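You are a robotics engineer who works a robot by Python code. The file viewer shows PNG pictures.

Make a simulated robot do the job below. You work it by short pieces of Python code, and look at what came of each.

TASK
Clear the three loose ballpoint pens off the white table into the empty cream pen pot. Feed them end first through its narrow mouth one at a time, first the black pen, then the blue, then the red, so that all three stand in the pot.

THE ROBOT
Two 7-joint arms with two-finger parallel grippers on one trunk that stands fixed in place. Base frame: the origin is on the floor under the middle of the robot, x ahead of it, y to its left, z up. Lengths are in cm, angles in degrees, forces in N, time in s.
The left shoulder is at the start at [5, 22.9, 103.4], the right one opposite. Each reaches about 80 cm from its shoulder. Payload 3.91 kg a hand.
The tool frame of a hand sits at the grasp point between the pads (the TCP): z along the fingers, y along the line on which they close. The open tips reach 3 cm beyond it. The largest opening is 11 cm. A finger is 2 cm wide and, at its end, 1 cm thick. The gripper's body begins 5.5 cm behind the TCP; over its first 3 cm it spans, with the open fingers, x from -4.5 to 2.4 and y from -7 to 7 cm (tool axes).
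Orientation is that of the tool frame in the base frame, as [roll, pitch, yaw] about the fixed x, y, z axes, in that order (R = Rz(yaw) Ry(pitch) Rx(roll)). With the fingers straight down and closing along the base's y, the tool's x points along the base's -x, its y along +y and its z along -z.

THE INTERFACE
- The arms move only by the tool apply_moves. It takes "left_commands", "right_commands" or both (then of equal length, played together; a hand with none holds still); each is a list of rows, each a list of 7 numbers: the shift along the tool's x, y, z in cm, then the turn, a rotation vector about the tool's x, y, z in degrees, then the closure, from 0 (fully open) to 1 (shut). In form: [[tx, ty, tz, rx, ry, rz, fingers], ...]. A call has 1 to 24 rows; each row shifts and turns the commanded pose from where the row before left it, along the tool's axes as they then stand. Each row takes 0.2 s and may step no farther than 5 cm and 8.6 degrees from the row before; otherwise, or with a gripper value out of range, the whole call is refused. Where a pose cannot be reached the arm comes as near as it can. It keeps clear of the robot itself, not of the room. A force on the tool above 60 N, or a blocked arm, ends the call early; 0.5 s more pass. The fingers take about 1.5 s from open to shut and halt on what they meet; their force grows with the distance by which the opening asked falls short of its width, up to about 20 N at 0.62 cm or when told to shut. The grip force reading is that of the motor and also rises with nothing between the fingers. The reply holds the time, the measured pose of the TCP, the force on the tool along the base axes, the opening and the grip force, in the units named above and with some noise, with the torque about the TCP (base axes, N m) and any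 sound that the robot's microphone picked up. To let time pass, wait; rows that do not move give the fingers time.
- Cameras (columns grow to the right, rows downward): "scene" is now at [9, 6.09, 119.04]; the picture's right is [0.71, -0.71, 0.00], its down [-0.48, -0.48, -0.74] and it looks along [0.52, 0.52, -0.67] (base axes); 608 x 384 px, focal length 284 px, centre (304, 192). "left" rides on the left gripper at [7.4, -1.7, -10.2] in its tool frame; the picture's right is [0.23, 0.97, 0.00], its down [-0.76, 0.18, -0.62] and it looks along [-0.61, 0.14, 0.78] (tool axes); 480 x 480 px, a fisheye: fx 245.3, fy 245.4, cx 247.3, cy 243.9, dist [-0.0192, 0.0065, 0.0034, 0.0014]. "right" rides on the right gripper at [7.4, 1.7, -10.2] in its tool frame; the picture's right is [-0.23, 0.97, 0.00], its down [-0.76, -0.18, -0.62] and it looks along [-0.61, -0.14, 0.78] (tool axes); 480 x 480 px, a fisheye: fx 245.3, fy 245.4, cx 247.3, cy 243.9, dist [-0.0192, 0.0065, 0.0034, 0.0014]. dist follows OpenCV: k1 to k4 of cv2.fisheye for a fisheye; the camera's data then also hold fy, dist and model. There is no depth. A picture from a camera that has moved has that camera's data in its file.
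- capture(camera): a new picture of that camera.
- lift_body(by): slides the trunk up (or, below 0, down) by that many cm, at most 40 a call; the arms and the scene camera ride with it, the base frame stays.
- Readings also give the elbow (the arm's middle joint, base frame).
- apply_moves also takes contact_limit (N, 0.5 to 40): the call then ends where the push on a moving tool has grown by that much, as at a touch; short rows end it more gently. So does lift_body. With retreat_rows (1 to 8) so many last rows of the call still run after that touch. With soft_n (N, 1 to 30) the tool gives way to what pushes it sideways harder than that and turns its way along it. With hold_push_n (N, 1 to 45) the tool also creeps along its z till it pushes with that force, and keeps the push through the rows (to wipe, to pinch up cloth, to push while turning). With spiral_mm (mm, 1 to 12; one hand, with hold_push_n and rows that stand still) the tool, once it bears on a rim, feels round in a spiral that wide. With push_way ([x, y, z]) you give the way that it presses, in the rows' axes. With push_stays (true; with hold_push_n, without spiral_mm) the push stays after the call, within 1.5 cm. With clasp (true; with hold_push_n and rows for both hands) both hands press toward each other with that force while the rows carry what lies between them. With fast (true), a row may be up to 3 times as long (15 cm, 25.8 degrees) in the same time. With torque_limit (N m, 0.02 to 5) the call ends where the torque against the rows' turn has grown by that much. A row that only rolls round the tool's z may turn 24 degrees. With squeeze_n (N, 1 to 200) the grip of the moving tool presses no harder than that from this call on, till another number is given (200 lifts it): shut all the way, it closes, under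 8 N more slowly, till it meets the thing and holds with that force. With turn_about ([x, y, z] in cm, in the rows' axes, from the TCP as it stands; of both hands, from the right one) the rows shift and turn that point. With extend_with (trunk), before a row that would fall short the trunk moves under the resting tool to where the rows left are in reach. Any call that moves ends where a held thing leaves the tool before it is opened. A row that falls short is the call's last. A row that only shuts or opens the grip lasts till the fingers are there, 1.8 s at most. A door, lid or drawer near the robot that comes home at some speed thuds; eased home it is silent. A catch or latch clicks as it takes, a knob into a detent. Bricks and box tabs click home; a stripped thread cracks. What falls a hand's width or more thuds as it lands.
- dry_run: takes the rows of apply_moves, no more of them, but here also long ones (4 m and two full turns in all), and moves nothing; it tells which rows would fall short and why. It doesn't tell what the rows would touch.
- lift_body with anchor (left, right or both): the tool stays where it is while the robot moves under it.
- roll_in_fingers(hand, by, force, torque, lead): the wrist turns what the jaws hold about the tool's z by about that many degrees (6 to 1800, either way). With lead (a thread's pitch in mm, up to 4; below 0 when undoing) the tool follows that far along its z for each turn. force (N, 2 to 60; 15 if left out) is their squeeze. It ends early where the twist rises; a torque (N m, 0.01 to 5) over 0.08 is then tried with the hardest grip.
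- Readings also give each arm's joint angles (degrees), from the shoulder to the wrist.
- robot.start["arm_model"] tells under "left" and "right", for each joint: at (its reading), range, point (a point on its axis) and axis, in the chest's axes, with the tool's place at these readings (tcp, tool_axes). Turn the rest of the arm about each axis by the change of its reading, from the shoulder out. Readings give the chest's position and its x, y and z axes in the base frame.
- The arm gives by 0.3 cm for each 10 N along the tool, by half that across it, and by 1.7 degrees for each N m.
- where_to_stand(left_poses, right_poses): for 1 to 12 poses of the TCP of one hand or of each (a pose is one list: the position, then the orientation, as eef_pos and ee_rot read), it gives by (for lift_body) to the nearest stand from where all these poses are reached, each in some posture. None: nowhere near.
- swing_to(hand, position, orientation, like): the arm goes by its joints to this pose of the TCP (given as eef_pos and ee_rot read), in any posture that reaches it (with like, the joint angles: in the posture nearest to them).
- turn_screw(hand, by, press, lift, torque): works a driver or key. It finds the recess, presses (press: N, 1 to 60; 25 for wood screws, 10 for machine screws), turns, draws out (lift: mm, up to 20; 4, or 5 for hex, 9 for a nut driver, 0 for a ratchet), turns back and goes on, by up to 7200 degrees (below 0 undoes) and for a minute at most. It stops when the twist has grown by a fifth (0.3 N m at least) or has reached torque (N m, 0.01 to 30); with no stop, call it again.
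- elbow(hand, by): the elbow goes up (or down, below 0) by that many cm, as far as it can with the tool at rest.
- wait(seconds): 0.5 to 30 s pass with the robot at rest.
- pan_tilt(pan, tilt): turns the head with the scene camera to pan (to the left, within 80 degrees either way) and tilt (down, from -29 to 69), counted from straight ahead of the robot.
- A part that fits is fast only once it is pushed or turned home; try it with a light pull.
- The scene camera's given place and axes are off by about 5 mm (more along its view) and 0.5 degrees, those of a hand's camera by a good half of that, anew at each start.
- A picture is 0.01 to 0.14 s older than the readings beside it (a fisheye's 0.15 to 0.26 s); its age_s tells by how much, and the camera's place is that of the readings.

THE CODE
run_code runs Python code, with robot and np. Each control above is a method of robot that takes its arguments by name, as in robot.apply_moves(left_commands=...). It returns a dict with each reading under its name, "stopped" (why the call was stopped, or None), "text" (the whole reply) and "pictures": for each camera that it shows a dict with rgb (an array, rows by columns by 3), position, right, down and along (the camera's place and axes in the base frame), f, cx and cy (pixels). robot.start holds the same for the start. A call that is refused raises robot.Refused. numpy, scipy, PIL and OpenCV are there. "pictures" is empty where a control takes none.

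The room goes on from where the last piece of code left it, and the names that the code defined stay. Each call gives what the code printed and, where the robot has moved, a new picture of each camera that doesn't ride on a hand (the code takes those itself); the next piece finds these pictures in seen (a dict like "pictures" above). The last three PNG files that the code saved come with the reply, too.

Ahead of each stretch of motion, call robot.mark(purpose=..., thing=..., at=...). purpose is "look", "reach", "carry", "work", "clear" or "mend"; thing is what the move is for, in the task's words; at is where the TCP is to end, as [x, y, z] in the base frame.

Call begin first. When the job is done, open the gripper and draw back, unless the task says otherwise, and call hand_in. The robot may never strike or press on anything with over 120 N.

Request:
begin()

```text
The code runs in /workdir/runs/start0.
time: 0.0
left_eef_pos: [28.74, 44.89, 112.56]
left_ee_rot: [179.9, -0.1, 180.0]
left_force: [0.7, -0.1, -0.6]
left_moment: [0.01, 0.0, 0.0]
left_finger_gap: 10.99
left_grip_force: 0.1
left_joint angles: [19.2, 122.5, 7.2, 98.5, 127.0, -110.2, 11.7]
left_elbow: [1.2, 48.95, 119.8]
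right_eef_pos: [41.17, 6.47, 112.59]
right_ee_rot: [-180.0, 0.0, -180.0]
right_force: [-0.2, -0.1, -0.5]
right_moment: [0.01, 0.02, 0.0]
right_finger_gap: 11.01
right_grip_force: 0.2
right_joint angles: [118.0, -3.8, -73.1, 61.6, -70.4, 114.9, -105.9]
right_elbow: [31.98, -18.81, 118.43]
trunk travel left (down, up): [-25.4, 24.9]
chest position: [0.08, 0.08, 103.31]
chest axes: [[1.0, 0.0, 0.0], [0.0, 1.0, 0.0], [0.0, 0.0, 1.0]]
head pan, tilt: [45.1, 42.3]
at 0 s; pictures: scene
```

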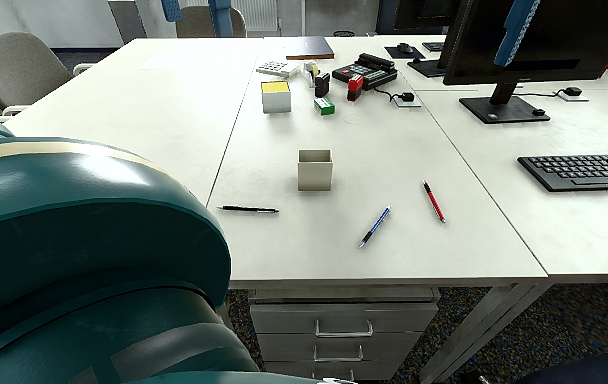

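```python
from PIL import Image
import json
print({k:v for k,v in robot.start.items() if k not in('pictures',)})
P={}
for c in ['scene','left','right']:
    r=robot.capture(camera=c)
    p=r['pictures'][c]; P[c]=p
    print({k:v for k,v in p.items() if k!='rgb'})
    im=Image.fromarray(p['rgb']); im=im.resize((im.width*2,im.height*2),Image.LANCZOS); im.save(c+'.png')
```

```text
{'stopped': None, 'text': 'time: 0.0\nleft_eef_pos: [28.74, 44.89, 112.56]\nleft_ee_rot: [179.9, -0.1, 180.0]\nleft_force: [0.7, -0.1, -0.6]\nleft_moment: [0.01, 0.0, 0.0]\nleft_finger_gap: 10.99\nleft_grip_force: 0.1\nleft_joint angles: [19.2, 122.5, 7.2, 98.5, 127.0, -110.2, 11.7]\nleft_elbow: [1.2, 48.95, 119.8]\nright_eef_pos: [41.17, 6.47, 112.59]\nright_ee_rot: [-180.0, 0.0, -180.0]\nright_force: [-0.2, -0.1, -0.5]\nright_moment: [0.01, 0.02, 0.0]\nright_finger_gap: 11.01\nright_grip_force: 0.2\nright_joint angles: [118.0, -3.8, -73.1, 61.6, -70.4, 114.9, -105.9]\nright_elbow: [31.98, -18.81, 118.43]\ntrunk travel left (down, up): [-25.4, 24.9]\nchest position: [0.08, 0.08, 103.31]\nchest axes: [[1.0, 0.0, 0.0], [0.0, 1.0, 0.0], [0.0, 0.0, 1.0]]\nhead pan, tilt: [45.1, 42.3]', 'time': 0.0, 'left_eef_pos': [28.74, 44.89, 112.56], 'left_ee_rot': [179.9, -0.1, 180.0], 'left_force': [0.7, -0.1, -0.6], 'left_moment': [0.01, 0.0, 0.0], 'left_finger_gap': 10.99, 'left_grip_force': 0.1, 'left_joint angles': [19.2, 122.5, 7.2, 98.5, 127.0, -110.2, 11.7], 'left_elbow': [1.2, 48.95, 119.8], 'right_eef_pos': [41.17, 6.47, 112.59], 'right_ee_rot': [-180.0, 0.0, -180.0], 'right_force': [-0.2, -0.1, -0.5], 'right_moment': [0.01, 0.02, 0.0], 'right_finger_gap': 11.01, 'right_grip_force': 0.2, 'right_joint angles': [118.0, -3.8, -73.1, 61.6, -70.4, 114.9, -105.9], 'right_elbow': [31.98, -18.81, 118.43], 'trunk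 travel left (down, up)': [-25.4, 24.9], 'chest position': [0.08, 0.08, 103.31], 'chest axes': [[1.0, 0.0, 0.0], [0.0, 1.0, 0.0], [0.0, 0.0, 1.0]], 'head pan, tilt': [45.1, 42.3], 'arm_model': {'left': {'at': [19.17, 122.53, 7.17, 98.54, 126.96, -110.16, 11.74], 'range': [[-66.0, 170.0], [-23.0, 147.0], [-147.0, 147.0], [2.0, 144.0], [-164.0, 164.0], [-115.0, 115.0], [-172.0, 172.0]], 'point': [[5.0, 16.46, 0.0], [5.0, 22.9, 0.0], [3.36, 30.74, 4.72], [1.33, 48.9, 16.6], [10.07, 48.71, 21.04], [28.81, 44.8, 28.08], [28.82, 44.81, 22.58]], 'axis': [[0.0, -1.0, 0.0], [0.9445, 0.0, 0.3284], [0.1766, -0.8431, -0.5079], [0.3926, 0.5335, -0.7491], [-0.9188, 0.1916, -0.345], [-0.2036, -0.979, -0.0013], [-0.0006, -0.0012, 1.0]], 'slides': [False, False, False, False, False, False, False], 'tcp': [28.83, 44.83, 9.08], 'tool_axes': [[-1.0, 0.0001, -0.0006], [0.0001, 1.0, 0.0012], [0.0006, 0.0012, -1.0]]}, 'right': {'at': [117.99, -3.82, -73.1, 61.65, -70.39, 114.95, -105.95], 'range': [[-66.0, 170.0], [-23.0, 147.0], [-147.0, 147.0], [2.0, 144.0], [-164.0, 164.0], [-115.0, 115.0], [-172.0, 172.0]], 'point': [[5.0, -16.46, 0.0], [5.0, -22.9, 0.0], [13.19, -22.28, 4.36], [31.93, -18.93, 14.97], [36.05, -11.35, 19.63], [41.13, 6.44, 28.24], [41.13, 6.44, 22.74]], 'axis': [[0.0, -1.0, 0.0], [0.4693, 0.0, -0.883], [0.8811, 0.0666, 0.4683], [-0.432, -0.2901, 0.854], [0.2488, 0.8718, 0.422], [-0.9616, 0.2745, -0.0001], [0.0002, 0.0002, -1.0]], 'slides': [False, False, False, False, False, False, False], 'tcp': [41.13, 6.44, 9.24], 'tool_axes': [[-1.0, -0.0003, -0.0002], [-0.0003, 1.0, 0.0002], [0.0002, 0.0002, -1.0]]}}}
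{'position': array([  9.  ,   6.09, 119.04]), 'right': array([ 0.7078, -0.7064,  0.    ]), 'down': array([-0.4758, -0.4768, -0.7391]), 'along': array([ 0.5221,  0.5232, -0.6736]), 'f': 284.1, 'cx': 304.0, 'cy': 192.0, 'age_s': 0.034}
{'position': array([ 21.45,  43.08, 122.74]), 'right': array([-2.268e-01,  9.740e-01,  4.000e-04]), 'down': array([0.7605, 0.177 , 0.6248]), 'along': array([ 0.6084,  0.142 , -0.7808]), 'f': 245.3, 'cx': 247.3, 'cy': 243.9, 'fy': 245.4, 'dist': array([-0.0192,  0.0065,  0.0034,  0.0014]), 'model': 'fisheye', 'age_s': 0.236}
{'position': array([ 33.88,   8.25, 122.86]), 'right': array([2.279e-01, 9.737e-01, 5.000e-04]), 'down': array([ 0.7608, -0.1784,  0.6239]), 'along': array([ 0.6076, -0.1419, -0.7815]), 'f': 245.3, 'cx': 247.3, 'cy': 243.9, 'fy': 245.4, 'dist': array([-0.0192,  0.0065,  0.0034,  0.0014]), 'model': 'fisheye', 'age_s': 0.217}
at 0 s; pictures: scene.png, left.png, right.png
```

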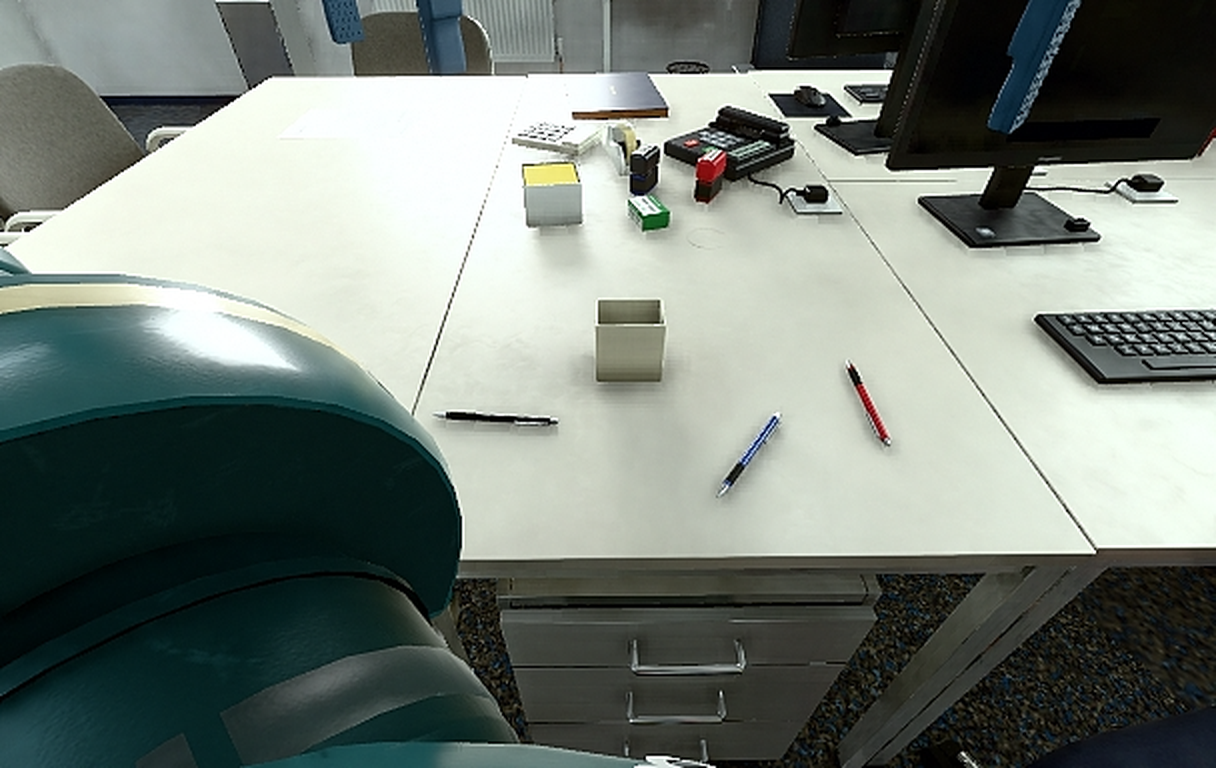

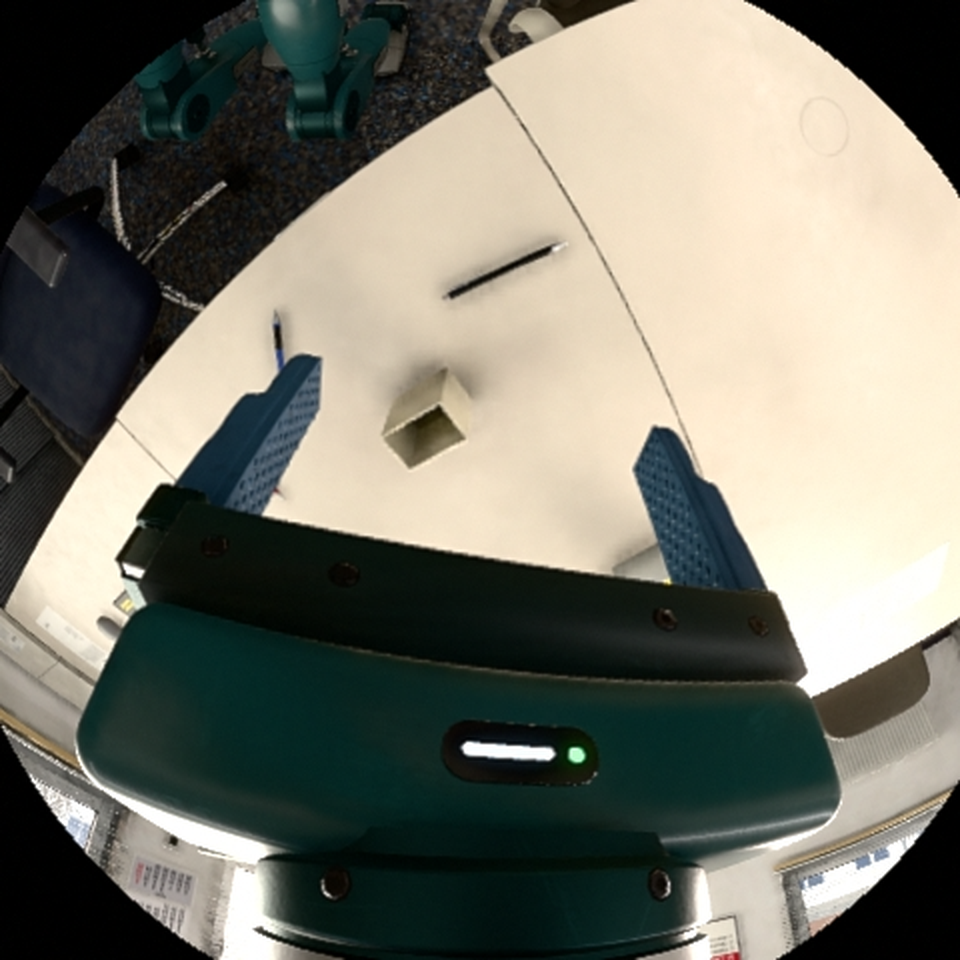

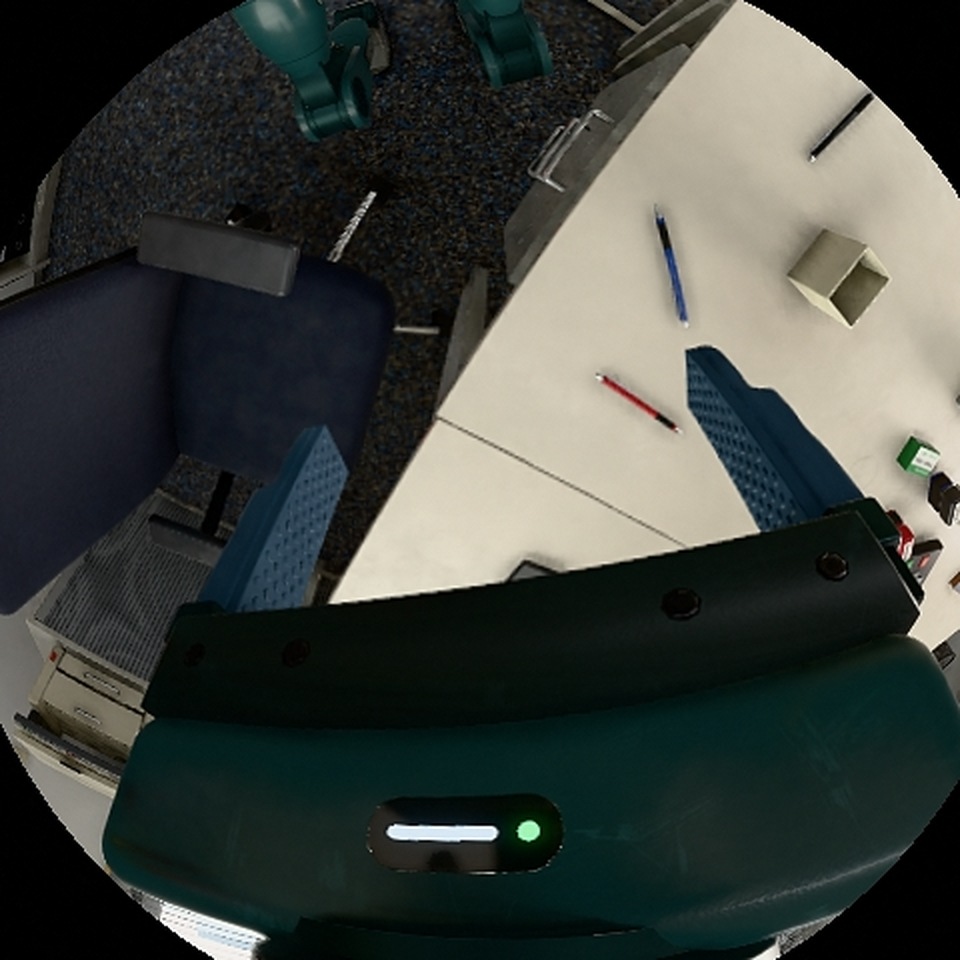

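```python
import cv2
from PIL import ImageDraw
from scipy.spatial.transform import Rotation as Rot, Slerp
def ray(p,u,v):
    if p.get('model')=='fisheye':
        K=np.array([[p['f'],0,p['cx']],[0,p['fy'],p['cy']],[0,0,1]])
        x,y=(u-p['cx'])/p['f'],(v-p['cy'])/p['fy']
        td=np.hypot(x,y); th=td; k=p['dist']
        for i in range(20): th=td/(1+k[0]*th**2+k[1]*th**4+k[2]*th**6+k[3]*th**8)
        d=np.array([x/td*np.sin(th),y/td*np.sin(th),np.cos(th)])
    else: d=np.array([(u-p['cx'])/p['f'],(v-p['cy'])/p['f'],1.])
    d=d[0]*np.array(p['right'])+d[1]*np.array(p['down'])+d[2]*np.array(p['along'])
    return np.array(p['position'],float),d/np.linalg.norm(d)
def proj(p,X):
    d=np.array(X,float)-p['position']; x,y,z=d@p['right'],d@p['down'],d@p['along']
    if p.get('model')=='fisheye':
        r=np.hypot(x,y); th=np.arctan2(r,z); k=p['dist']; td=th*(1+k[0]*th**2+k[1]*th**4+k[2]*th**6+k[3]*th**8)
        return np.array([p['cx']+p['f']*td*x/r,p['cy']+p['fy']*td*y/r])
    return np.array([p['cx']+p['f']*x/z,p['cy']+p['f']*y/z])
def onz(p,u,v,z):
    o,d=ray(p,u,v); return o+d*(z-o[2])/d[2]
def tri(obs):
    A=np.zeros((3,3));b=np.zeros(3);R=[ray(*o) for o in obs]
    for o,d in R:
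        M=np.eye(3)-np.outer(d,d);A+=M;b+=M@o
    X=np.linalg.solve(A,b)
    return X.round(2),[round(float(np.linalg.norm(np.cross(X-o,d))),2) for o,d in R]
def crop(p,box,name,s=None,step=10,pts=()):
    x0,y0,x1,y1=box
    s=s or max(1,int(1100/max(x1-x0,y1-y0)))
    im=Image.fromarray(p['rgb']).crop(box).resize(((x1-x0)*s,(y1-y0)*s),Image.BICUBIC)
    dr=ImageDraw.Draw(im)
    for x in range((x0//step+1)*step,x1,step):
        X=(x-x0+.5)*s; dr.line([X,0,X,8],fill='red'); dr.text((X+2,8),str(x),fill='red')
    for y in range((y0//step+1)*step,y1,step):
        Y=(y-y0+.5)*s; dr.line([0,Y,8,Y],fill='red'); dr.text((10,Y-5),str(y),fill='red')
    for x in range((x0//step+1)*step,x1,step):
        for y in range((y0//step+1)*step,y1,step):
            X=(x-x0+.5)*s;Y=(y-y0+.5)*s; dr.ellipse([X-1,Y-1,X+1,Y+1],fill='red')
    for q in pts:
        X=(q[0]-x0+.5)*s;Y=(q[1]-y0+.5)*s; dr.ellipse([X-3,Y-3,X+3,Y+3],outline='lime')
    im.save(name); print(name,'box',box,'scale',s)
crop(P['scene'],(205,135,455,260),'a.png',s=6)
crop(P['left'],(125,105,295,260),'b.png',s=7)
crop(P['right'],(285,35,455,230),'c.png',s=6)
```

```text
a.png box (205, 135, 455, 260) scale 6
b.png box (125, 105, 295, 260) scale 7
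c.png box (285, 35, 455, 230) scale 6
at 0 s; pictures: a.png, b.png, c.png
```

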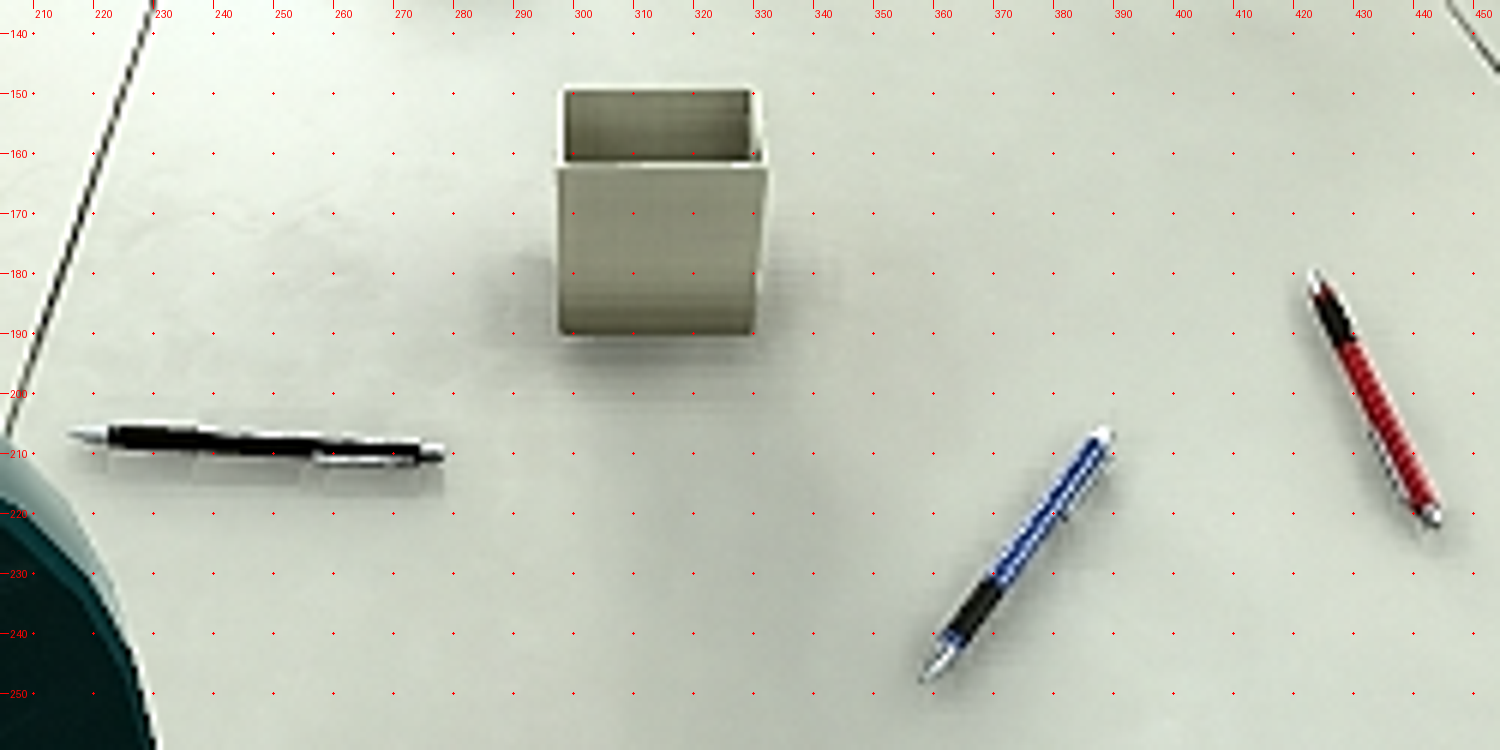

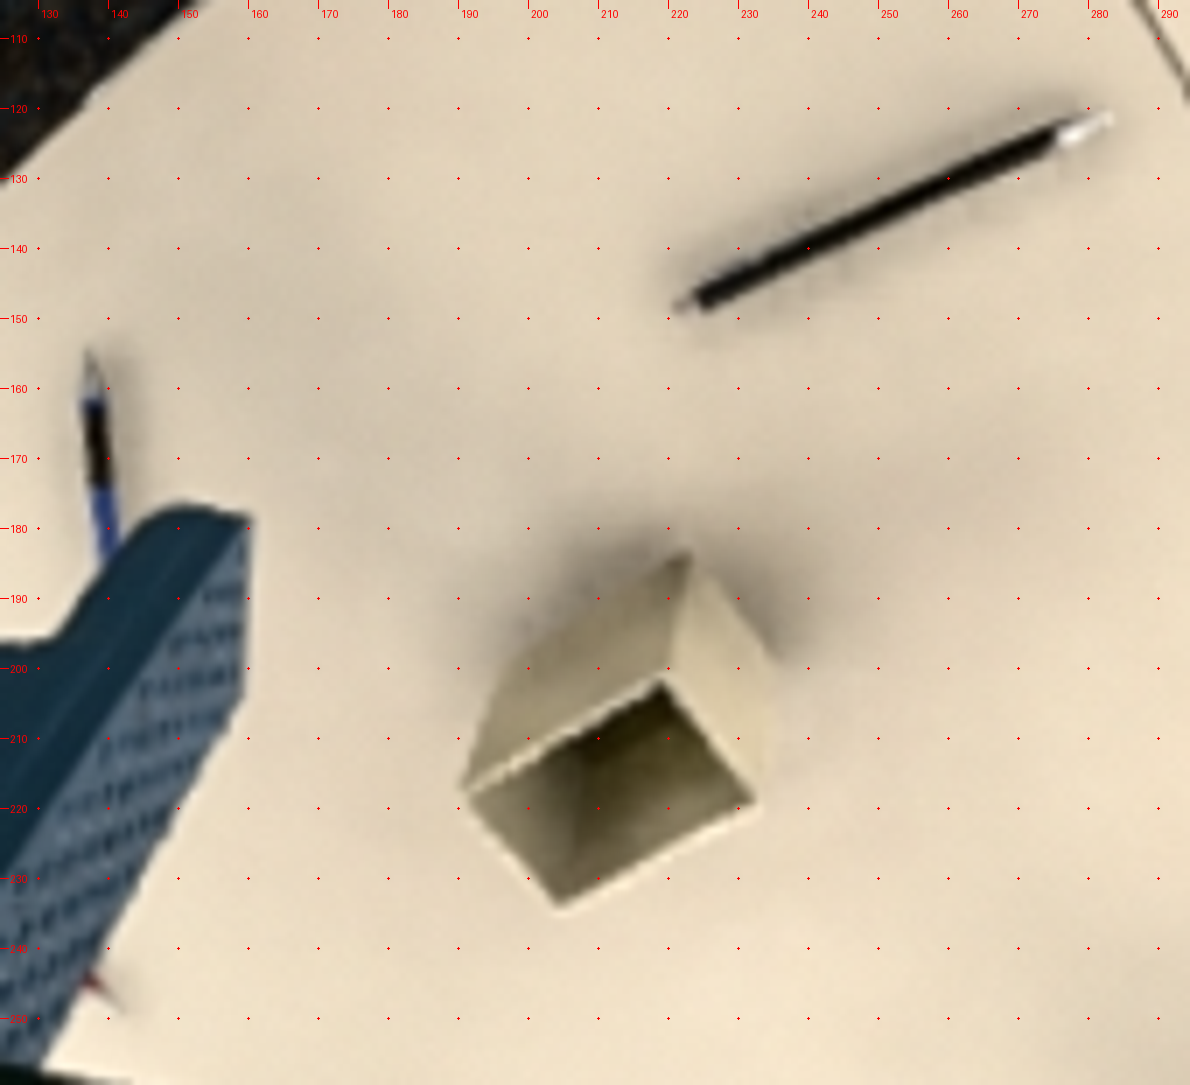

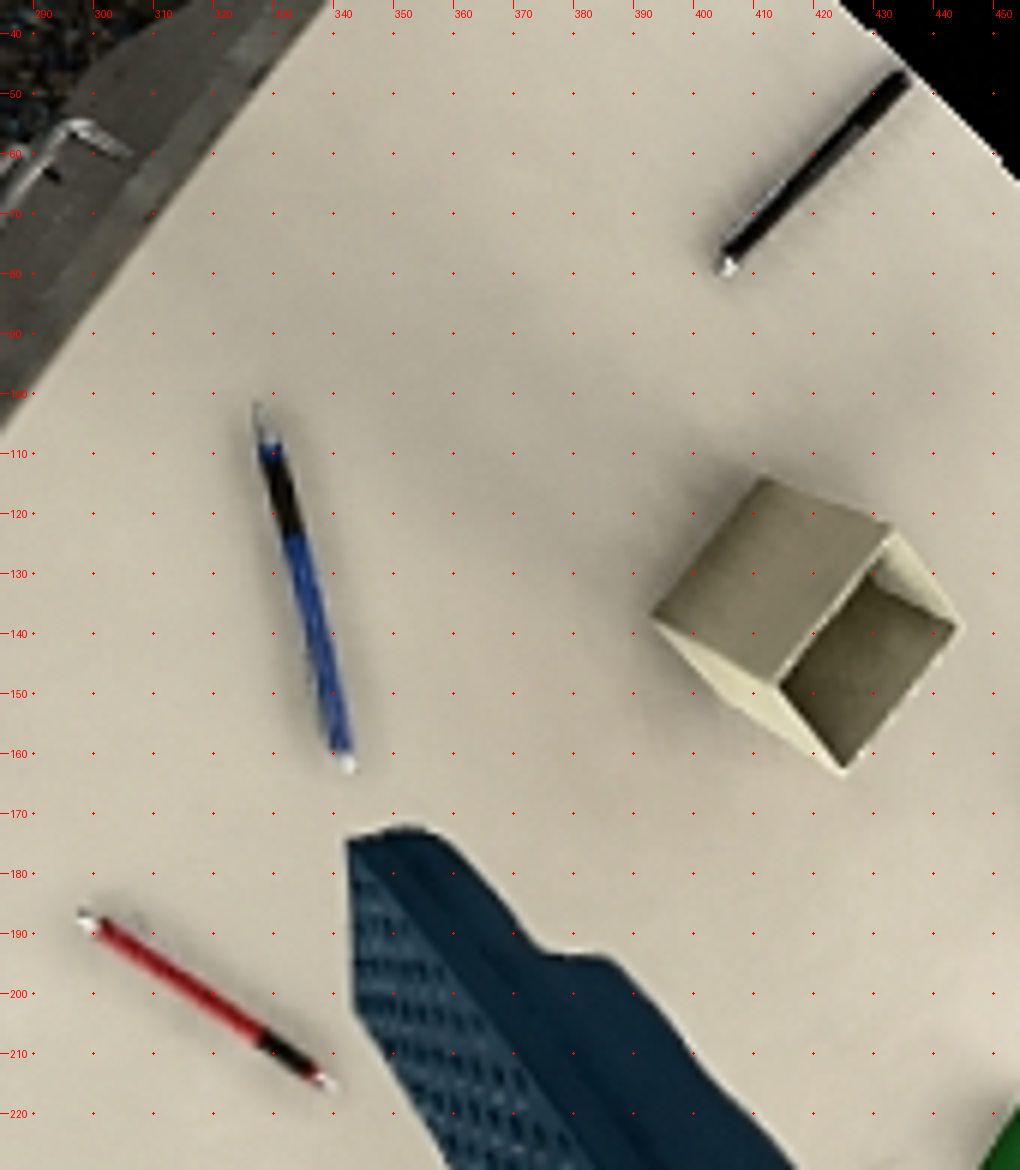

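```python
S,L,Rr=P['scene'],P['left'],P['right']
F={
'blk_tip':[(S,215.5,206.8),(L,283.7,121.2)],
'blk_end':[(S,278.7,210.2),(L,220.6,148.5),(Rr,404.5,80)],
'blu_tip':[(S,358,248),(L,137,154),(Rr,327,101.5)],
'blu_end':[(S,389.3,205.8),(Rr,342.8,163.3)],
'red_tip':[(S,422.8,179),(L,142,249),(Rr,340.7,216.5)],
'red_end':[(S,443.8,222.3),(Rr,297.5,186.8)],
'pot_NL':[(S,297.2,162.3),(L,219.3,200.5),(Rr,433,121.7)],
'pot_NR':[(S,332.5,162.3),(L,189.7,218),(Rr,413,148.5)],
'pot_FL':[(S,297.7,148.5),(L,234,219.5),(Rr,445.3,139)],
'pot_FR':[(S,330.7,148.5),(L,204,235.8),(Rr,425,164)],
'pot_bNL':[(S,297.6,190.3),(L,223,183),(Rr,412,113.8)],
'pot_bNR':[(S,330.2,190.3),(Rr,393,137)],
}
X={}
for k,o in F.items():
    X[k],e=tri(o);print(k,X[k],e)
for c in['blk','blu','red']: print(c,np.linalg.norm(X[c+'_tip']-X[c+'_end']))
print(tri([(S,548.5,274.5),(L,58.5,208.3),(Rr,219,208.5)]))
```

```text
blk_tip [27.44 52.23 73.17] [0.62, 0.62]
blk_end [36.44 41.24 73.7 ] [0.42, 0.26, 0.38]
blu_tip [40.76 22.73 73.16] [0.21, 0.14, 0.21]
blu_end [55.14 24.92 73.06] [0.16, 0.16]
red_tip [68.57 23.78 73.65] [0.02, 0.33, 0.32]
red_end [59.2  13.87 72.95] [0.13, 0.13]
pot_NL [44.2  43.11 81.66] [0.33, 0.21, 0.18]
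pot_NR [49.67 37.81 81.62] [0.23, 0.15, 0.33]
pot_FL [47.79 46.71 81.92] [0.31, 0.18, 0.29]
pot_FR [53.2  41.3  81.92] [0.26, 0.15, 0.28]
pot_bNL [44.25 43.2  73.44] [0.45, 0.27, 0.37]
pot_bNR [50.28 38.52 72.3 ] [0.2, 0.2]
blk 14.214816214077473
blu 14.546150693568386
red 13.656317219514193
(array([60.87, -5.32, 72.28]), [0.39, 0.46, 0.36])
at 0 s; pictures: none, as the robot has not moved
```

```python
def Rm(e): return Rot.from_euler('xyz',e,degrees=True).as_matrix()
def eul(R): return Rot.from_matrix(R).as_euler('xyz',degrees=True)
st=robot.start
p0=np.array(st['left_eef_pos']);R0=Rm(st['left_ee_rot'])
for (u,v,y) in [(160.5,178.5,-5.5),(159.5,204,-5.5),(130,257,-5.5),(106,252,-5.5),(327.5,213,5.5),(316.5,234,5.5),(335,291,5.5),(358,293,5.5)]:
    o,d=ray(L,u,v);o=R0.T@(o-p0);d=R0.T@d
    print((o+d*(y-o[1])/d[1]).round(2))
AM=st['arm_model']['left']; chest=np.array(st['chest position'])
def fk(q,AM=AM):
    R=np.eye(3);t=np.zeros(3);pts=[]
    for i in range(7):
        a=np.array(AM['axis'][i]);a=a/np.linalg.norm(a);c=np.array(AM['point'][i])
        pts.append(R@c+t+chest)
        Ri=Rot.from_rotvec(a*np.radians(q[i]-AM['at'][i])).as_matrix()
        t=t+R@(c-Ri@c);R=R@Ri
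    return R@np.array(AM['tcp'])+t+chest,R@np.array(AM['tool_axes']).T,pts
from scipy.optimize import least_squares
lo,hi=np.array(AM['range']).T
def ik(p,R,q0,w=0.003):
    def f(q):
        a,B,_=fk(q);return np.r_[a-p,Rot.from_matrix(B@R.T).as_rotvec()*30,w*(q-q0)]
    s=least_squares(f,np.clip(q0,lo+.1,hi-.1),bounds=(lo,hi));return s.x,np.linalg.norm(s.fun[:6])
Z=np.array([0,0,1.])
def unit(v): v=np.array(v,float);return v/np.linalg.norm(v)
def graspR(a,phi,sg=1):
    a=unit([a[0],a[1],0]);f=np.radians(phi)
    z=-Z*np.cos(f)+a*np.sin(f);x=sg*(a*np.cos(f)+Z*np.sin(f));return np.c_[x,np.cross(z,x),z]
def insR(yaw,dip,sg=1):
    h=np.array([np.cos(np.radians(yaw)),np.sin(np.radians(yaw)),0]);f=np.radians(dip)
    z=h*np.cos(f)-Z*np.sin(f);x=sg*(-Z*np.cos(f)-h*np.sin(f));return np.c_[x,np.cross(z,x),z]
def row(pa,Ra,pb,Rb,g): return list(Ra.T@(pb-pa))+list(Rot.from_matrix(Ra.T@Rb).as_rotvec(degrees=True))+[g]
q0=np.array(AM['at'])
for c in ['blk','blu','red']:
    a=unit(X[c+'_tip']-X[c+'_end'])
    for sg in(1,-1):
      for phi in (0,15,30):
        R=graspR(a,phi,sg);p=X[c+'_end']+3*a-2.5*R[:,2]
        q,e=ik(p,R,q0);print(c,sg,phi,q.round(0),round(e,2),fk(q)[2][3].round(0))
for yaw in(45,0,-45):
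  for sg in (1,-1):
    for dip in(15,30,42):
        R=insR(yaw,dip,sg);p=np.array([48.7,42.2,84])-2.5*R[:,2]
        q,e=ik(p,R,q0);print('ins',yaw,sg,dip,q.round(0),round(e,2),fk(q)[2][3].round(0))
a=unit(X['blk_tip']-X['blk_end']);R=graspR(a,20);p=X['blk_end']+3*a-2.5*R[:,2]
r=robot.dry_run(left_commands=[row(p0,R0,p,R,0)]);print(r)
```

```text
[ 1.   -5.5   2.48]
[-0.78 -5.5   2.53]
[-0.72 -5.5  -2.45]
[ 1.36 -5.5  -4.46]
[0.31 5.5  3.81]
[-1.67  5.5   3.96]
[-1.74  5.5  -1.46]
[-0.02  5.5  -3.07]
blk 1 0 [-23. 100.   1. 113.  89. -66. -25.] 0.0 [  9.  54. 107.]
blk 1 15 [-43. 120.  10. 111.  95. -64. -16.] 0.0 [ 17.  50. 114.]
blk 1 30 [-54. 134.  15. 106. 100. -70. -11.] 0.0 [ 24.  45. 115.]
blk -1 0 [-38. 147. -21. 113. 151. -21. 120.] 0.01 [ 22.  40. 122.]
blk -1 15 [-43. 147.  -9. 111. 121. -37. 153.] 0.01 [ 24.  40. 121.]
blk -1 30 [-51. 147.   2. 106. 112. -56. 165.] 0.01 [ 27.  40. 118.]
blu 1 0 [-66. 147.  36.  89. 116. -52.  46.] 1.71 [ 30.  39. 113.]
blu 1 15 [-66. 147.  36.  83. 130. -63.  34.] 5.16 [ 30.  39. 113.]
blu 1 30 [-66. 147.  34.  79. 139. -73.  28.] 9.2 [ 30.  39. 113.]
blu -1 0 [ -66.  147.   36.   89.  116.  -52. -134.] 1.71 [ 30.  39. 113.]
blu -1 15 [ -66.  147.   36.   83.  130.  -63. -146.] 5.16 [ 30.  39. 113.]
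blu -1 30 [ -66.  147.   34.   79.  139.  -73. -152.] 9.2 [ 30.  39. 113.]
red 1 0 [-66. 147.  44.  88. 114. -51. -93.] 11.05 [ 30.  39. 113.]
red 1 15 [-66. 147.  46.  94.  93. -53. -77.] 11.08 [ 30.  39. 113.]
red 1 30 [-66. 147.  46. 101.  74. -57. -63.] 12.18 [ 30.  39. 113.]
red -1 0 [-66. 147.  44.  88. 114. -51.  87.] 11.06 [ 30.  39. 113.]
red -1 15 [-66. 147.  46.  94.  93. -53. 103.] 11.09 [ 30.  39. 113.]
red -1 30 [-66. 147.  46. 101.  74. -57. 117.] 12.19 [ 30.  39. 113.]
ins 45 1 15 [ 20.  58. -37. 124. -17. -94.  85.] 0.01 [13. 49. 87.]
ins 45 1 30 [ 25.  59. -32. 124.   4. -97.  79.] 0.01 [14. 49. 89.]
ins 45 1 42 [  31.   60.  -29.  121.   21. -100.   76.] 0.0 [15. 49. 90.]
ins 45 -1 15 [-56. 147.  10. 124.  26. -88. -24.] 0.0 [ 28.  40. 116.]
ins 45 -1 30 [-44. 147.   6. 124.  38. -67. -32.] 0.0 [ 25.  40. 121.]
ins 45 -1 42 [-38. 142.   7. 121.  51. -55. -48.] 0.0 [ 22.  42. 122.]
ins 0 1 15 [-16.  34.  25. 122.  41. -40.  -0.] 0.01 [ 0. 41. 78.]
ins 0 1 30 [-14.  52.  21. 123.  43. -53.  17.] 0.0 [ 2. 48. 85.]
ins 0 1 42 [-10.  67.  15. 120.  53. -60.  25.] 0.0 [ 5. 52. 91.]
ins 0 -1 15 [-47. 147. -25. 122. -41. -72.   1.] 0.0 [ 25.  41. 119.]
ins 0 -1 30 [ -5. 107. -25. 123.  -2. -26. -73.] 0.01 [  8.  53. 112.]
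ins 0 -1 42 [-15. 121. -15. 120.  26. -18. -86.] 0.0 [ 11.  50. 118.]
ins -45 1 15 [ -2.  50.  23.  88. 115. -67. -68.] 0.0 [ 6. 47. 84.]
ins -45 1 30 [ -2.  62.  16.  92. 109. -65. -57.] 0.0 [ 6. 51. 89.]
ins -45 1 42 [  3.  73.   5.  93. 107. -64. -48.] 0.0 [ 8. 53. 94.]
ins -45 -1 15 [-19.  80.   4.  88. 164. -46.  84.] 0.0 [ 5. 54. 98.]
ins -45 -1 30 [-11.  96. -10.  92. 164. -40.  91.] 0.0 [  8.  54. 106.]
ins -45 -1 42 [ 10.  86. -15.  93. 124. -52. 125.] 0.01 [  7.  54. 101.]
{'stopped': None, 'text': 'every row is in reach', 'every row is in reach': '', 'pictures': {}}
at 0 s; pictures: scene
```

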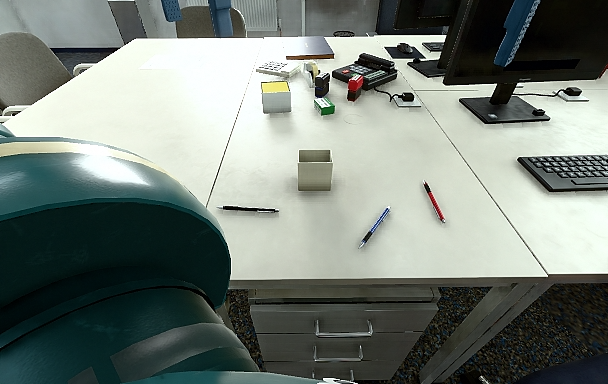

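```python
rng=np.random.default_rng(0)
def best(p,R,n=6):
    out=[]
    mid=(lo+hi)/2;half=(hi-lo)/2
    for s in [[30,60,-20,90,90,-60,0],[60,30,-60,60,120,-80,0],[30,60,-20,90,0,-60,100],[60,30,-60,60,120,-80,-120],[60,30,-60,60,120,-80,120]]:
        def f(q):
            a,B,_=fk(q);return np.r_[(a-p)*3,Rot.from_matrix(B@R.T).as_rotvec()*100,0.5*((q-mid)/half)**2]
        r=least_squares(f,np.array(s,float),bounds=(lo,hi),max_nfev=60)
        out.append((r.cost,r.x,np.linalg.norm(r.fun[:6])/3))
    out.sort(key=lambda t:t[0]);return out[0][1],out[0][2]
np.set_printoptions(suppress=True,linewidth=160)
for c in ['blk','blu','red']:
  for lead,oth in(('tip','end'),('end','tip')):
    a=unit(X[c+'_'+lead]-X[c+'_'+oth])
    for sg in(1,-1):
      for phi in (25,):
        R=graspR(a,phi,sg);p=X[c+'_'+oth]+3*a-2.5*R[:,2]
        q,e=best(p,R);print(c,lead,sg,phi,q.round(0),round(e,2),fk(q)[2][3].round(0),robot.dry_run(left_commands=[row(p0,R0,p,R,0)])['text'][:260])
for yaw in(90,45,20,0,-45,-90):
  for sg in (1,-1):
    for dip in(37,):
        R=insR(yaw,dip,sg);p=np.array([48.7,42.2,84])-2.5*R[:,2]
        q,e=best(p,R);print('ins',yaw,sg,dip,q.round(0),round(e,2),fk(q)[2][3].round(0),robot.dry_run(left_commands=[row(p0,R0,p+12*Z,R,0),row(p+12*Z,R,p,R,0)])['text'][:260])
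```

```text
blk tip 1 25 [  70.   73.  -86.  108.   73. -102.  -15.] 0.0 [ 15.  52. 100.] every row is in reach
blk tip -1 25 [  64.   73.  -79.  108.   72. -104.  165.] 0.0 [15. 52. 99.] every row is in reach
blk end 1 25 [ 20. 113. -64. 106. -38.  37. -86.] 0.0 [  2.  52. 114.] every row is in reach
blk end -1 25 [ 13. 115. -60. 106. -33.  35.  90.] 0.0 [  3.  52. 115.] every row is in reach
blu tip 1 25 [  77.   27.  -86.   49.   96. -103.   31.] 0.0 [33. 35. 97.] left hand would fall short: row 1 (row 1: joint 1, 2 at its end (1 is at the shoulder); short by 8.8 cm and 5.0 degrees; another posture of the arm reaches the last pose; with extend_with the robot looks for a place from which the rows are in reach)
blu tip -1 25 [  77.   27.  -85.   49.   95. -103. -149.] 0.0 [33. 35. 97.] left hand would fall short: row 1 (row 1: joint 1, 2 at its end (1 is at the shoulder); short by 8.7 cm and 30.0 degrees; another posture of the arm reaches the last pose; with extend_with the robot looks for a place from which the rows are in reach)
blu end 1 25 [  66.   59.  -85.  125.   46.  -79. -101.] 0.0 [21. 48. 96.] every row is in reach
blu end -1 25 [ 57.  58. -75. 125.  44. -82.  76.] 0.0 [20. 48. 94.] every row is in reach
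red tip 1 25 [ 78.  19. -90.  68.  56. -85. -81.] 0.0 [34. 31. 97.] left hand would fall short: row 1 (row 1: joint 1, 2 at its end (1 is at the shoulder); short by 15.7 cm and 37.0 degrees; another posture of the arm reaches the last pose; with extend_with the robot looks for a place from which the rows are in reach)
red tip -1 25 [ 74.  18. -84.  68.  51. -88.  97.] 0.0 [34. 31. 95.] left hand would fall short: row 1 (row 1: joint 1, 2 at its end (1 is at the shoulder); short by 13.0 cm and 12.0 degrees; another posture of the arm reaches the last pose; with extend_with the robot looks for a place from which the rows are in reach)
red end 1 25 [ 79.   7. -43.   8.  61. -96.  46.] 6.55 [36. 25. 99.] left hand would fall short: row 1 (row 1: joint 1, 2 at its end (1 is at the shoulder); short by 19.2 cm and 17.0 degrees; no clear posture reaches the last pose from here; with extend_with the robot looks for a place from which the rows are in reach)
red end -1 25 [  80.    8.  -69.    8.   87.  -95. -134.] 6.55 [36. 25. 99.] left hand would fall short: row 1 (row 1: joint 1, 2 at its end (1 is at the shoulder); short by 16.9 cm and 40.0 degrees; no clear posture reaches the last pose from here; with extend_with the robot looks for a place from which the rows are in reach)
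ins 90 1 37 [  93.   48. -106.   95.   53. -115.  132.] 0.0 [ 27.  45. 104.] every row is in reach
ins 90 -1 37 [  98.   47. -113.   95.   58. -112.  -45.] 0.0 [ 27.  44. 106.] every row is in reach
ins 45 1 37 [ 50.  69. -57. 122.  23. -95.  90.] 0.0 [15. 51. 96.] every row is in reach
ins 45 -1 37 [ 62.  71. -72. 122.  26. -93. -85.] 0.0 [16. 52. 98.] every row is in reach
ins 20 1 37 [ 25.  85. -36. 126.  29. -62.  75.] 0.0 [  8.  54. 100.] every row is in reach
ins 20 -1 37 [  35.   86.  -46.  126.   29.  -62. -103.] 0.0 [  8.  54. 101.] every row is in reach
ins 0 1 37 [ 29.  96. -45. 121.  41. -32.  59.] 0.0 [  5.  54. 106.] every row is in reach
ins 0 -1 37 [   4.  102.  -25.  121.   35.  -27. -110.] 0.0 [  6.  53. 109.] every row is in reach
ins -45 1 37 [-17. 101.  -5.  93. -22.  40.  99.] 0.0 [  9.  53. 108.] every row is in reach
ins -45 -1 37 [-19. 104.  -7.  93. -14.  38. -86.] 0.01 [  9.  53. 110.] every row is in reach
ins -90 1 37 [ 76.  63. -78.  49. -43.  99.  77.] 0.0 [ 20.  50. 100.] left hand would fall short: row 2 (row 2: joint 1, 5 at its end (1 is at the shoulder); short by 7.0 cm and 0.0 degrees; another posture of the arm reaches the last pose; with extend_with the robot looks for a place from which the rows are in reach)
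ins -90 -1 37 [  61.   60.  -49.   49.  122. -104.   82.] 0.0 [20. 49. 96.] left hand would fall short: row 2 (row 2: joint 1, 5 at its end (1 is at the shoulder); short by 7.0 cm and 0.0 degrees; another posture of the arm reaches the last pose; with extend_with the robot looks for a place from which the rows are in reach)
at 0 s; pictures: scene
```

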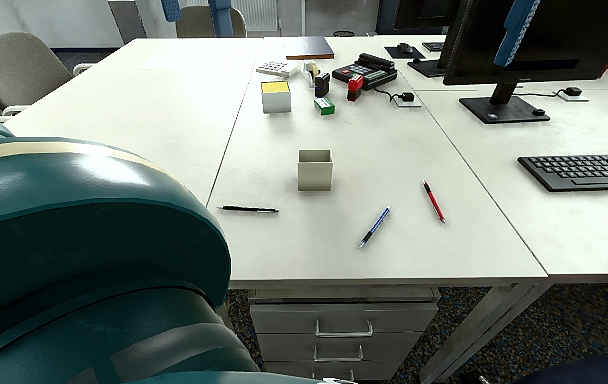

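```python
ZT=72.6
for k in ['blk_tip','blk_end','blu_tip','blu_end','red_tip','red_end']:
    print(k,[onz(p,u,v,ZT+.5)[:2].round(2) for p,u,v in F[k]])
def grasp_pose(tip,end,phi,s=3.0,clear=0.1,zt=None):
    zt=ZT if zt is None else zt
    a=unit([tip[0]-end[0],tip[1]-end[1],0]);R=graspR(a,phi)
    ft=np.array([end[0],end[1],zt+clear+np.sin(np.radians(phi))*1.0])+s*a
    return ft-3*R[:,2],R
def ik_el(p,R,ez,s):
    def f(q):
        a,B,pts=fk(q);return np.r_[(a-p)*3,Rot.from_matrix(B@R.T).as_rotvec()*100,0.2*(pts[3][2]-ez)]
    r=least_squares(f,np.array(s,float),bounds=(lo,hi));return r.x,r.cost
pg,Rg=grasp_pose(X['blk_tip'],X['blk_end']+[.3,.3,0],20)
pre=pg+9*Z
print(pg,eul(Rg))
for ez in(104,100,96,92):
    q,c=ik_el(pre,Rg,ez,[40,65,-50,108,65,-95,-10]);print(ez,q.round(0),round(c,3))
    for t in np.linspace(0,1,6):
        a,B,pts=fk(q0+(q-q0)*t);print('   ',a.round(0),B[:,2].round(2),pts[3].round(0))
```

```text
blk_tip [array([26.86, 52.44]), array([28.05, 52.07])]
blk_end [array([36.31, 41.49]), array([36.78, 41.  ]), array([36.71, 42.03])]
blu_tip [array([40.56, 22.63]), array([40.87, 22.58]), array([40.86, 22.94])]
blu_end [array([55.07, 24.73]), array([55.12, 25.08])]
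red_tip [array([69.31, 24.01]), array([68.66, 23.56]), array([69.35, 24.08])]
red_end [array([59.04, 13.71]), array([59.12, 13.98])]
[35.444398   43.02924574 75.86109801] [180.         -20.         131.02235381]
104 [  97.   78.  -99.  111.   85. -107.  -16.] 0.0
    [ 29.  45. 112.] [ 0.  0. -1.] [  1.  49. 120.]
    [ 28.  50. 105.] [-0.04 -0.07 -1.  ] [ -0.  52. 114.]
    [28. 51. 97.] [-0.11 -0.11 -0.99] [  1.  53. 109.]
    [30. 49. 91.] [-0.19 -0.08 -0.98] [  4.  54. 105.]
    [33. 45. 87.] [-0.24  0.05 -0.97] [  9.  54. 103.]
    [35. 43. 85.] [-0.22  0.26 -0.94] [ 14.  53. 104.]
100 [  62.   76.  -59.  111.   79. -115.  -18.] 0.0
    [ 29.  45. 112.] [ 0.  0. -1.] [  1.  49. 120.]
    [ 28.  49. 106.] [-0.06 -0.02 -1.  ] [  1.  52. 115.]
    [29. 50. 99.] [-0.14 -0.02 -0.99] [  3.  53. 110.]
    [30. 49. 93.] [-0.21  0.02 -0.98] [  5.  54. 106.]
    [33. 47. 88.] [-0.25  0.12 -0.96] [  9.  54. 102.]
    [35. 43. 85.] [-0.22  0.26 -0.94] [ 14.  53. 100.]
96 [  61.   76.  -58.  111.   79. -115.  -18.] 0.292
    [ 29.  45. 112.] [ 0.  0. -1.] [  1.  49. 120.]
    [ 28.  49. 106.] [-0.06 -0.02 -1.  ] [  1.  52. 115.]
    [29. 50. 99.] [-0.14 -0.01 -0.99] [  3.  53. 110.]
    [30. 49. 93.] [-0.21  0.03 -0.98] [  5.  54. 106.]
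    [33. 47. 88.] [-0.25  0.12 -0.96] [  9.  54. 102.]
    [35. 43. 85.] [-0.22  0.26 -0.94] [ 14.  53. 100.]
92 [  61.   76.  -58.  111.   79. -115.  -18.] 1.219
    [ 29.  45. 112.] [ 0.  0. -1.] [  1.  49. 120.]
    [ 28.  49. 106.] [-0.06 -0.02 -1.  ] [  1.  52. 115.]
    [29. 50. 99.] [-0.14 -0.01 -0.99] [  3.  53. 110.]
    [30. 49. 93.] [-0.21  0.03 -0.98] [  5.  54. 106.]
    [33. 47. 88.] [-0.24  0.12 -0.96] [  9.  54. 102.]
    [35. 43. 85.] [-0.22  0.26 -0.94] [ 14.  53. 100.]
at 0 s; pictures: none, as the robot has not moved
```

```python
tip=np.array([27.6,52.2]);end=np.array([36.6,41.35])
pg,Rg=grasp_pose(tip,end,0)
pre=pg+9*Z
q,c=ik_el(pre,Rg,101,[70,78,-70,111,75,-95,-10]);print(q.round(0),c)
for t in np.linspace(0,1,8):
    a,B,pts=fk(q0+(q-q0)*t);print('   ',a.round(0),B[:,2].round(2),pts[3].round(0))
def show(r):
    global cur
    cur=r
    print({k:r[k] for k in r if (k.startswith('left') or k in('time','stopped','chest position') or 'sound' in k)})
    extra=[l for l in r['text'].split('\n') if not l.startswith(('left_','right_','time','chest','head','trunk'))]
    if extra: print(extra)
def cap(c,name=None):
    p=robot.capture(camera=c)['pictures'][c]
    if name:
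        im=Image.fromarray(p['rgb']); im.resize((im.width*2,im.height*2),Image.LANCZOS).save(name)
    return p
path=[fk(q0+(q-q0)*t)[0] for t in np.linspace(0,1,20)]
if c<0.01 and q[1]<88 and min(a[2] for a in path)>pre[2]-0.5:
    robot.mark(purpose='reach',thing='black pen',at=[float(v) for v in pg])
    show(robot.swing_to(hand='left',position=pre.tolist(),orientation=eul(Rg).tolist(),like=q.tolist()))
    L1=cap('left','a.png')
```

```text
[ 149.   92. -147.  115.   89.  -93.  -26.] 0.037871567053099756
    [ 29.  45. 112.] [ 0.  0. -1.] [  1.  49. 120.]
    [ 26.  50. 108.] [ 0.03 -0.06 -1.  ] [ -2.  51. 116.]
    [ 26.  52. 102.] [ 0.04 -0.13 -0.99] [ -4.  52. 111.]
    [26. 52. 96.] [ 0.03 -0.19 -0.98] [ -3.  53. 107.]
    [29. 50. 91.] [ 0.02 -0.21 -0.98] [ -1.  53. 103.]
    [31. 47. 88.] [-0.   -0.19 -0.98] [  2.  54. 101.]
    [33. 45. 86.] [-0.01 -0.11 -0.99] [  4.  54. 101.]
    [35. 44. 85.] [ 0. -0. -1.] [  6.  54. 102.]
at 0 s; pictures: none, as the robot has not moved
```

```python
def ik_j3(p,R,j3,s):
    def f(q):
        a,B,pts=fk(q);return np.r_[(a-p)*3,Rot.from_matrix(B@R.T).as_rotvec()*100,0.2*(q[2]-j3)]
    r=least_squares(f,np.array(s,float),bounds=(lo,hi));return r.x,r.cost
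for pp in (pre,pg):
  for j3 in(-20,-40,-60,-80,-100):
    q,c=ik_j3(pp,Rg,j3,[-j3,78,j3,111,75,-95,-10]);print(q.round(0),round(c,3),fk(q)[2][3].round(0))
for yaw in (45,25,0):
  R=insR(yaw,12);p=np.array([50.5,43,84])-2.6*R[:,2]
  for dz in (13,0):
    for j3 in(0,-30,-60,-90):
      q,c=ik_j3(p+dz*Z,R,j3,[-j3,60,j3,111,20,-65,60]);print(yaw,dz,q.round(0),round(c,3),fk(q)[2][3].round(0))
```

```text
[ 18.  94. -20. 115.  92. -87. -26.] 0.0 [  6.  54. 105.]
[ 40.  92. -40. 115.  91. -89. -26.] 0.0 [  6.  54. 104.]
[ 60.  91. -60. 115.  91. -90. -26.] 0.0 [  6.  54. 104.]
[ 81.  91. -80. 115.  90. -90. -26.] 0.0 [  6.  54. 103.]
[ 101.   91. -100.  115.   90.  -91.  -26.] 0.0 [  6.  54. 103.]
[  6.  87. -20. 113.  82. -78. -26.] 0.0 [  7.  54. 101.]
[ 25.  88. -40. 113.  83. -76. -26.] 0.0 [  7.  54. 102.]
[ 44.  89. -60. 113.  83. -76. -26.] 0.0 [  7.  54. 102.]
[ 64.  89. -80. 113.  83. -75. -26.] 0.0 [  8.  54. 103.]
[  84.   89. -100.  113.   83.  -75.  -26.] 0.0 [  8.  54. 103.]
45 13 [ 23.  20.  -0. 127. -29. -88.  31.] 0.0 [18. 34. 77.]
45 13 [  36.   58.  -30.  127.   -7. -101.   68.] 0.0 [17. 49. 90.]
45 13 [  60.   69.  -60.  127.    3. -101.   84.] 0.0 [17. 51. 98.]
45 13 [  87.   71.  -90.  127.   10. -100.   94.] 0.0 [ 17.  52. 103.]
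45 0 [  5.  16.  -0. 119. -39. -69.  47.] 0.0 [10. 32. 74.]
45 0 [ 16.  52. -30. 119. -24. -89.  80.] 0.0 [12. 47. 85.]
45 0 [ 39.  64. -60. 119. -14. -95.  96.] 0.0 [15. 50. 92.]
45 0 [ 64.  67. -90. 119.  -7. -97. 107.] 0.0 [18. 51. 97.]
25 13 [  9.  63.   0. 132.   7. -74.  60.] 0.0 [ 9. 50. 89.]
25 13 [ 28.  84. -30. 132.   9. -71.  83.] 0.0 [  9.  54. 100.]
25 13 [ 57.  86. -60. 132.   9. -70.  87.] 0.0 [  9.  54. 102.]
25 13 [ 86.  87. -90. 132.   9. -70.  89.] 0.0 [  9.  54. 103.]
25 0 [ -7.  44.  -0. 124. -16. -57.  60.] 0.0 [ 4. 45. 81.]
25 0 [  7.  73. -30. 124. -17. -65.  94.] 0.0 [ 8. 52. 94.]
25 0 [ 33.  79. -60. 124. -16. -68. 103.] 0.0 [10. 53. 98.]
25 0 [ 61.  81. -90. 124. -16. -69. 108.] 0.0 [ 11.  53. 100.]
0 13 [ -4.  51.  27. 125.  44. -51.  16.] 15.055 [ 5. 48. 84.]
0 13 [  7. 119. -30. 125. -28. -29. 141.] 0.0 [  5.  51. 118.]
0 13 [ 51. 102. -60. 125.   6. -24.  90.] 0.0 [  2.  54. 107.]
0 13 [ 86. 101. -90. 125.  18. -26.  74.] 0.0 [  1.  54. 104.]
0 0 [-31.  71.  13. 118. -16. -22.  86.] 3.669 [ 2. 52. 94.]
0 0 [ -5.  96. -30. 118. -43. -35. 132.] 0.0 [  7.  54. 105.]
0 0 [ 28.  93. -60. 118. -41. -33. 127.] 0.0 [  6.  54. 104.]
0 0 [ 59.  93. -90. 118. -39. -32. 125.] 0.0 [  6.  54. 103.]
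at 0 s; pictures: none, as the robot has not moved
```

```python
def ik_j(p,R,j,val,s):
    def f(q):
        a,B,pts=fk(q);return np.r_[(a-p)*3,Rot.from_matrix(B@R.T).as_rotvec()*100,0.2*(q[j]-val)]
    r=least_squares(f,np.array(s,float),bounds=(lo,hi));return r.x,r.cost
q,c=ik_j(pre,Rg,1,76,[0,76,0,115,80,-100,-20]);print(q.round(0),c)
for t in np.linspace(0,1,8):
    a,B,pts=fk(q0+(q-q0)*t);print('   ',a.round(0),B[:,2].round(2),pts[3].round(0))
path=[fk(q0+(q-q0)*t)[0] for t in np.linspace(0,1,20)]
if c<0.01 and q[5]>-112 and min(a[2] for a in path)>pre[2]-0.5 and max(a[0] for a in path)<37:
    robot.mark(purpose='reach',thing='black pen',at=[float(v) for v in pg])
    show(robot.swing_to(hand='left',position=pre.tolist(),orientation=eul(Rg).tolist(),like=q.tolist()))
    L1=cap('left','a.png')
```

```text
[   1.   76.    9.  115.   81. -105.  -27.] 5.953476336829384e-28
    [ 29.  45. 112.] [ 0.  0. -1.] [  1.  49. 120.]
    [ 30.  46. 108.] [-0.02  0.01 -1.  ] [  3.  51. 117.]
    [ 32.  46. 104.] [-0.04  0.02 -1.  ] [  4.  52. 114.]
    [ 33.  47. 100.] [-0.05  0.02 -1.  ] [  6.  53. 111.]
    [34. 46. 96.] [-0.05  0.02 -1.  ] [  7.  54. 107.]
    [34. 46. 92.] [-0.04  0.02 -1.  ] [  7.  54. 103.]
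    [35. 45. 88.] [-0.02  0.01 -1.  ] [  7.  54. 100.]
    [35. 44. 85.] [-0.  0. -1.] [ 7. 53. 96.]
{'stopped': None, 'time': 2.2, 'left_eef_pos': [34.55, 43.69, 84.67], 'left_ee_rot': [-180.0, -0.1, 129.6], 'left_force': [-0.9, -0.4, 0.3], 'left_moment': [0.02, 0.02, -0.01], 'left_finger_gap': 10.99, 'left_grip_force': 0.0, 'left_joint angles': [1.2, 76.3, 8.8, 114.9, 81.4, -104.8, -27.6], 'left_elbow': [6.95, 52.96, 96.12], 'chest position': [0.08, 0.08, 103.31]}
at 2 s; pictures: scene, a.png
```

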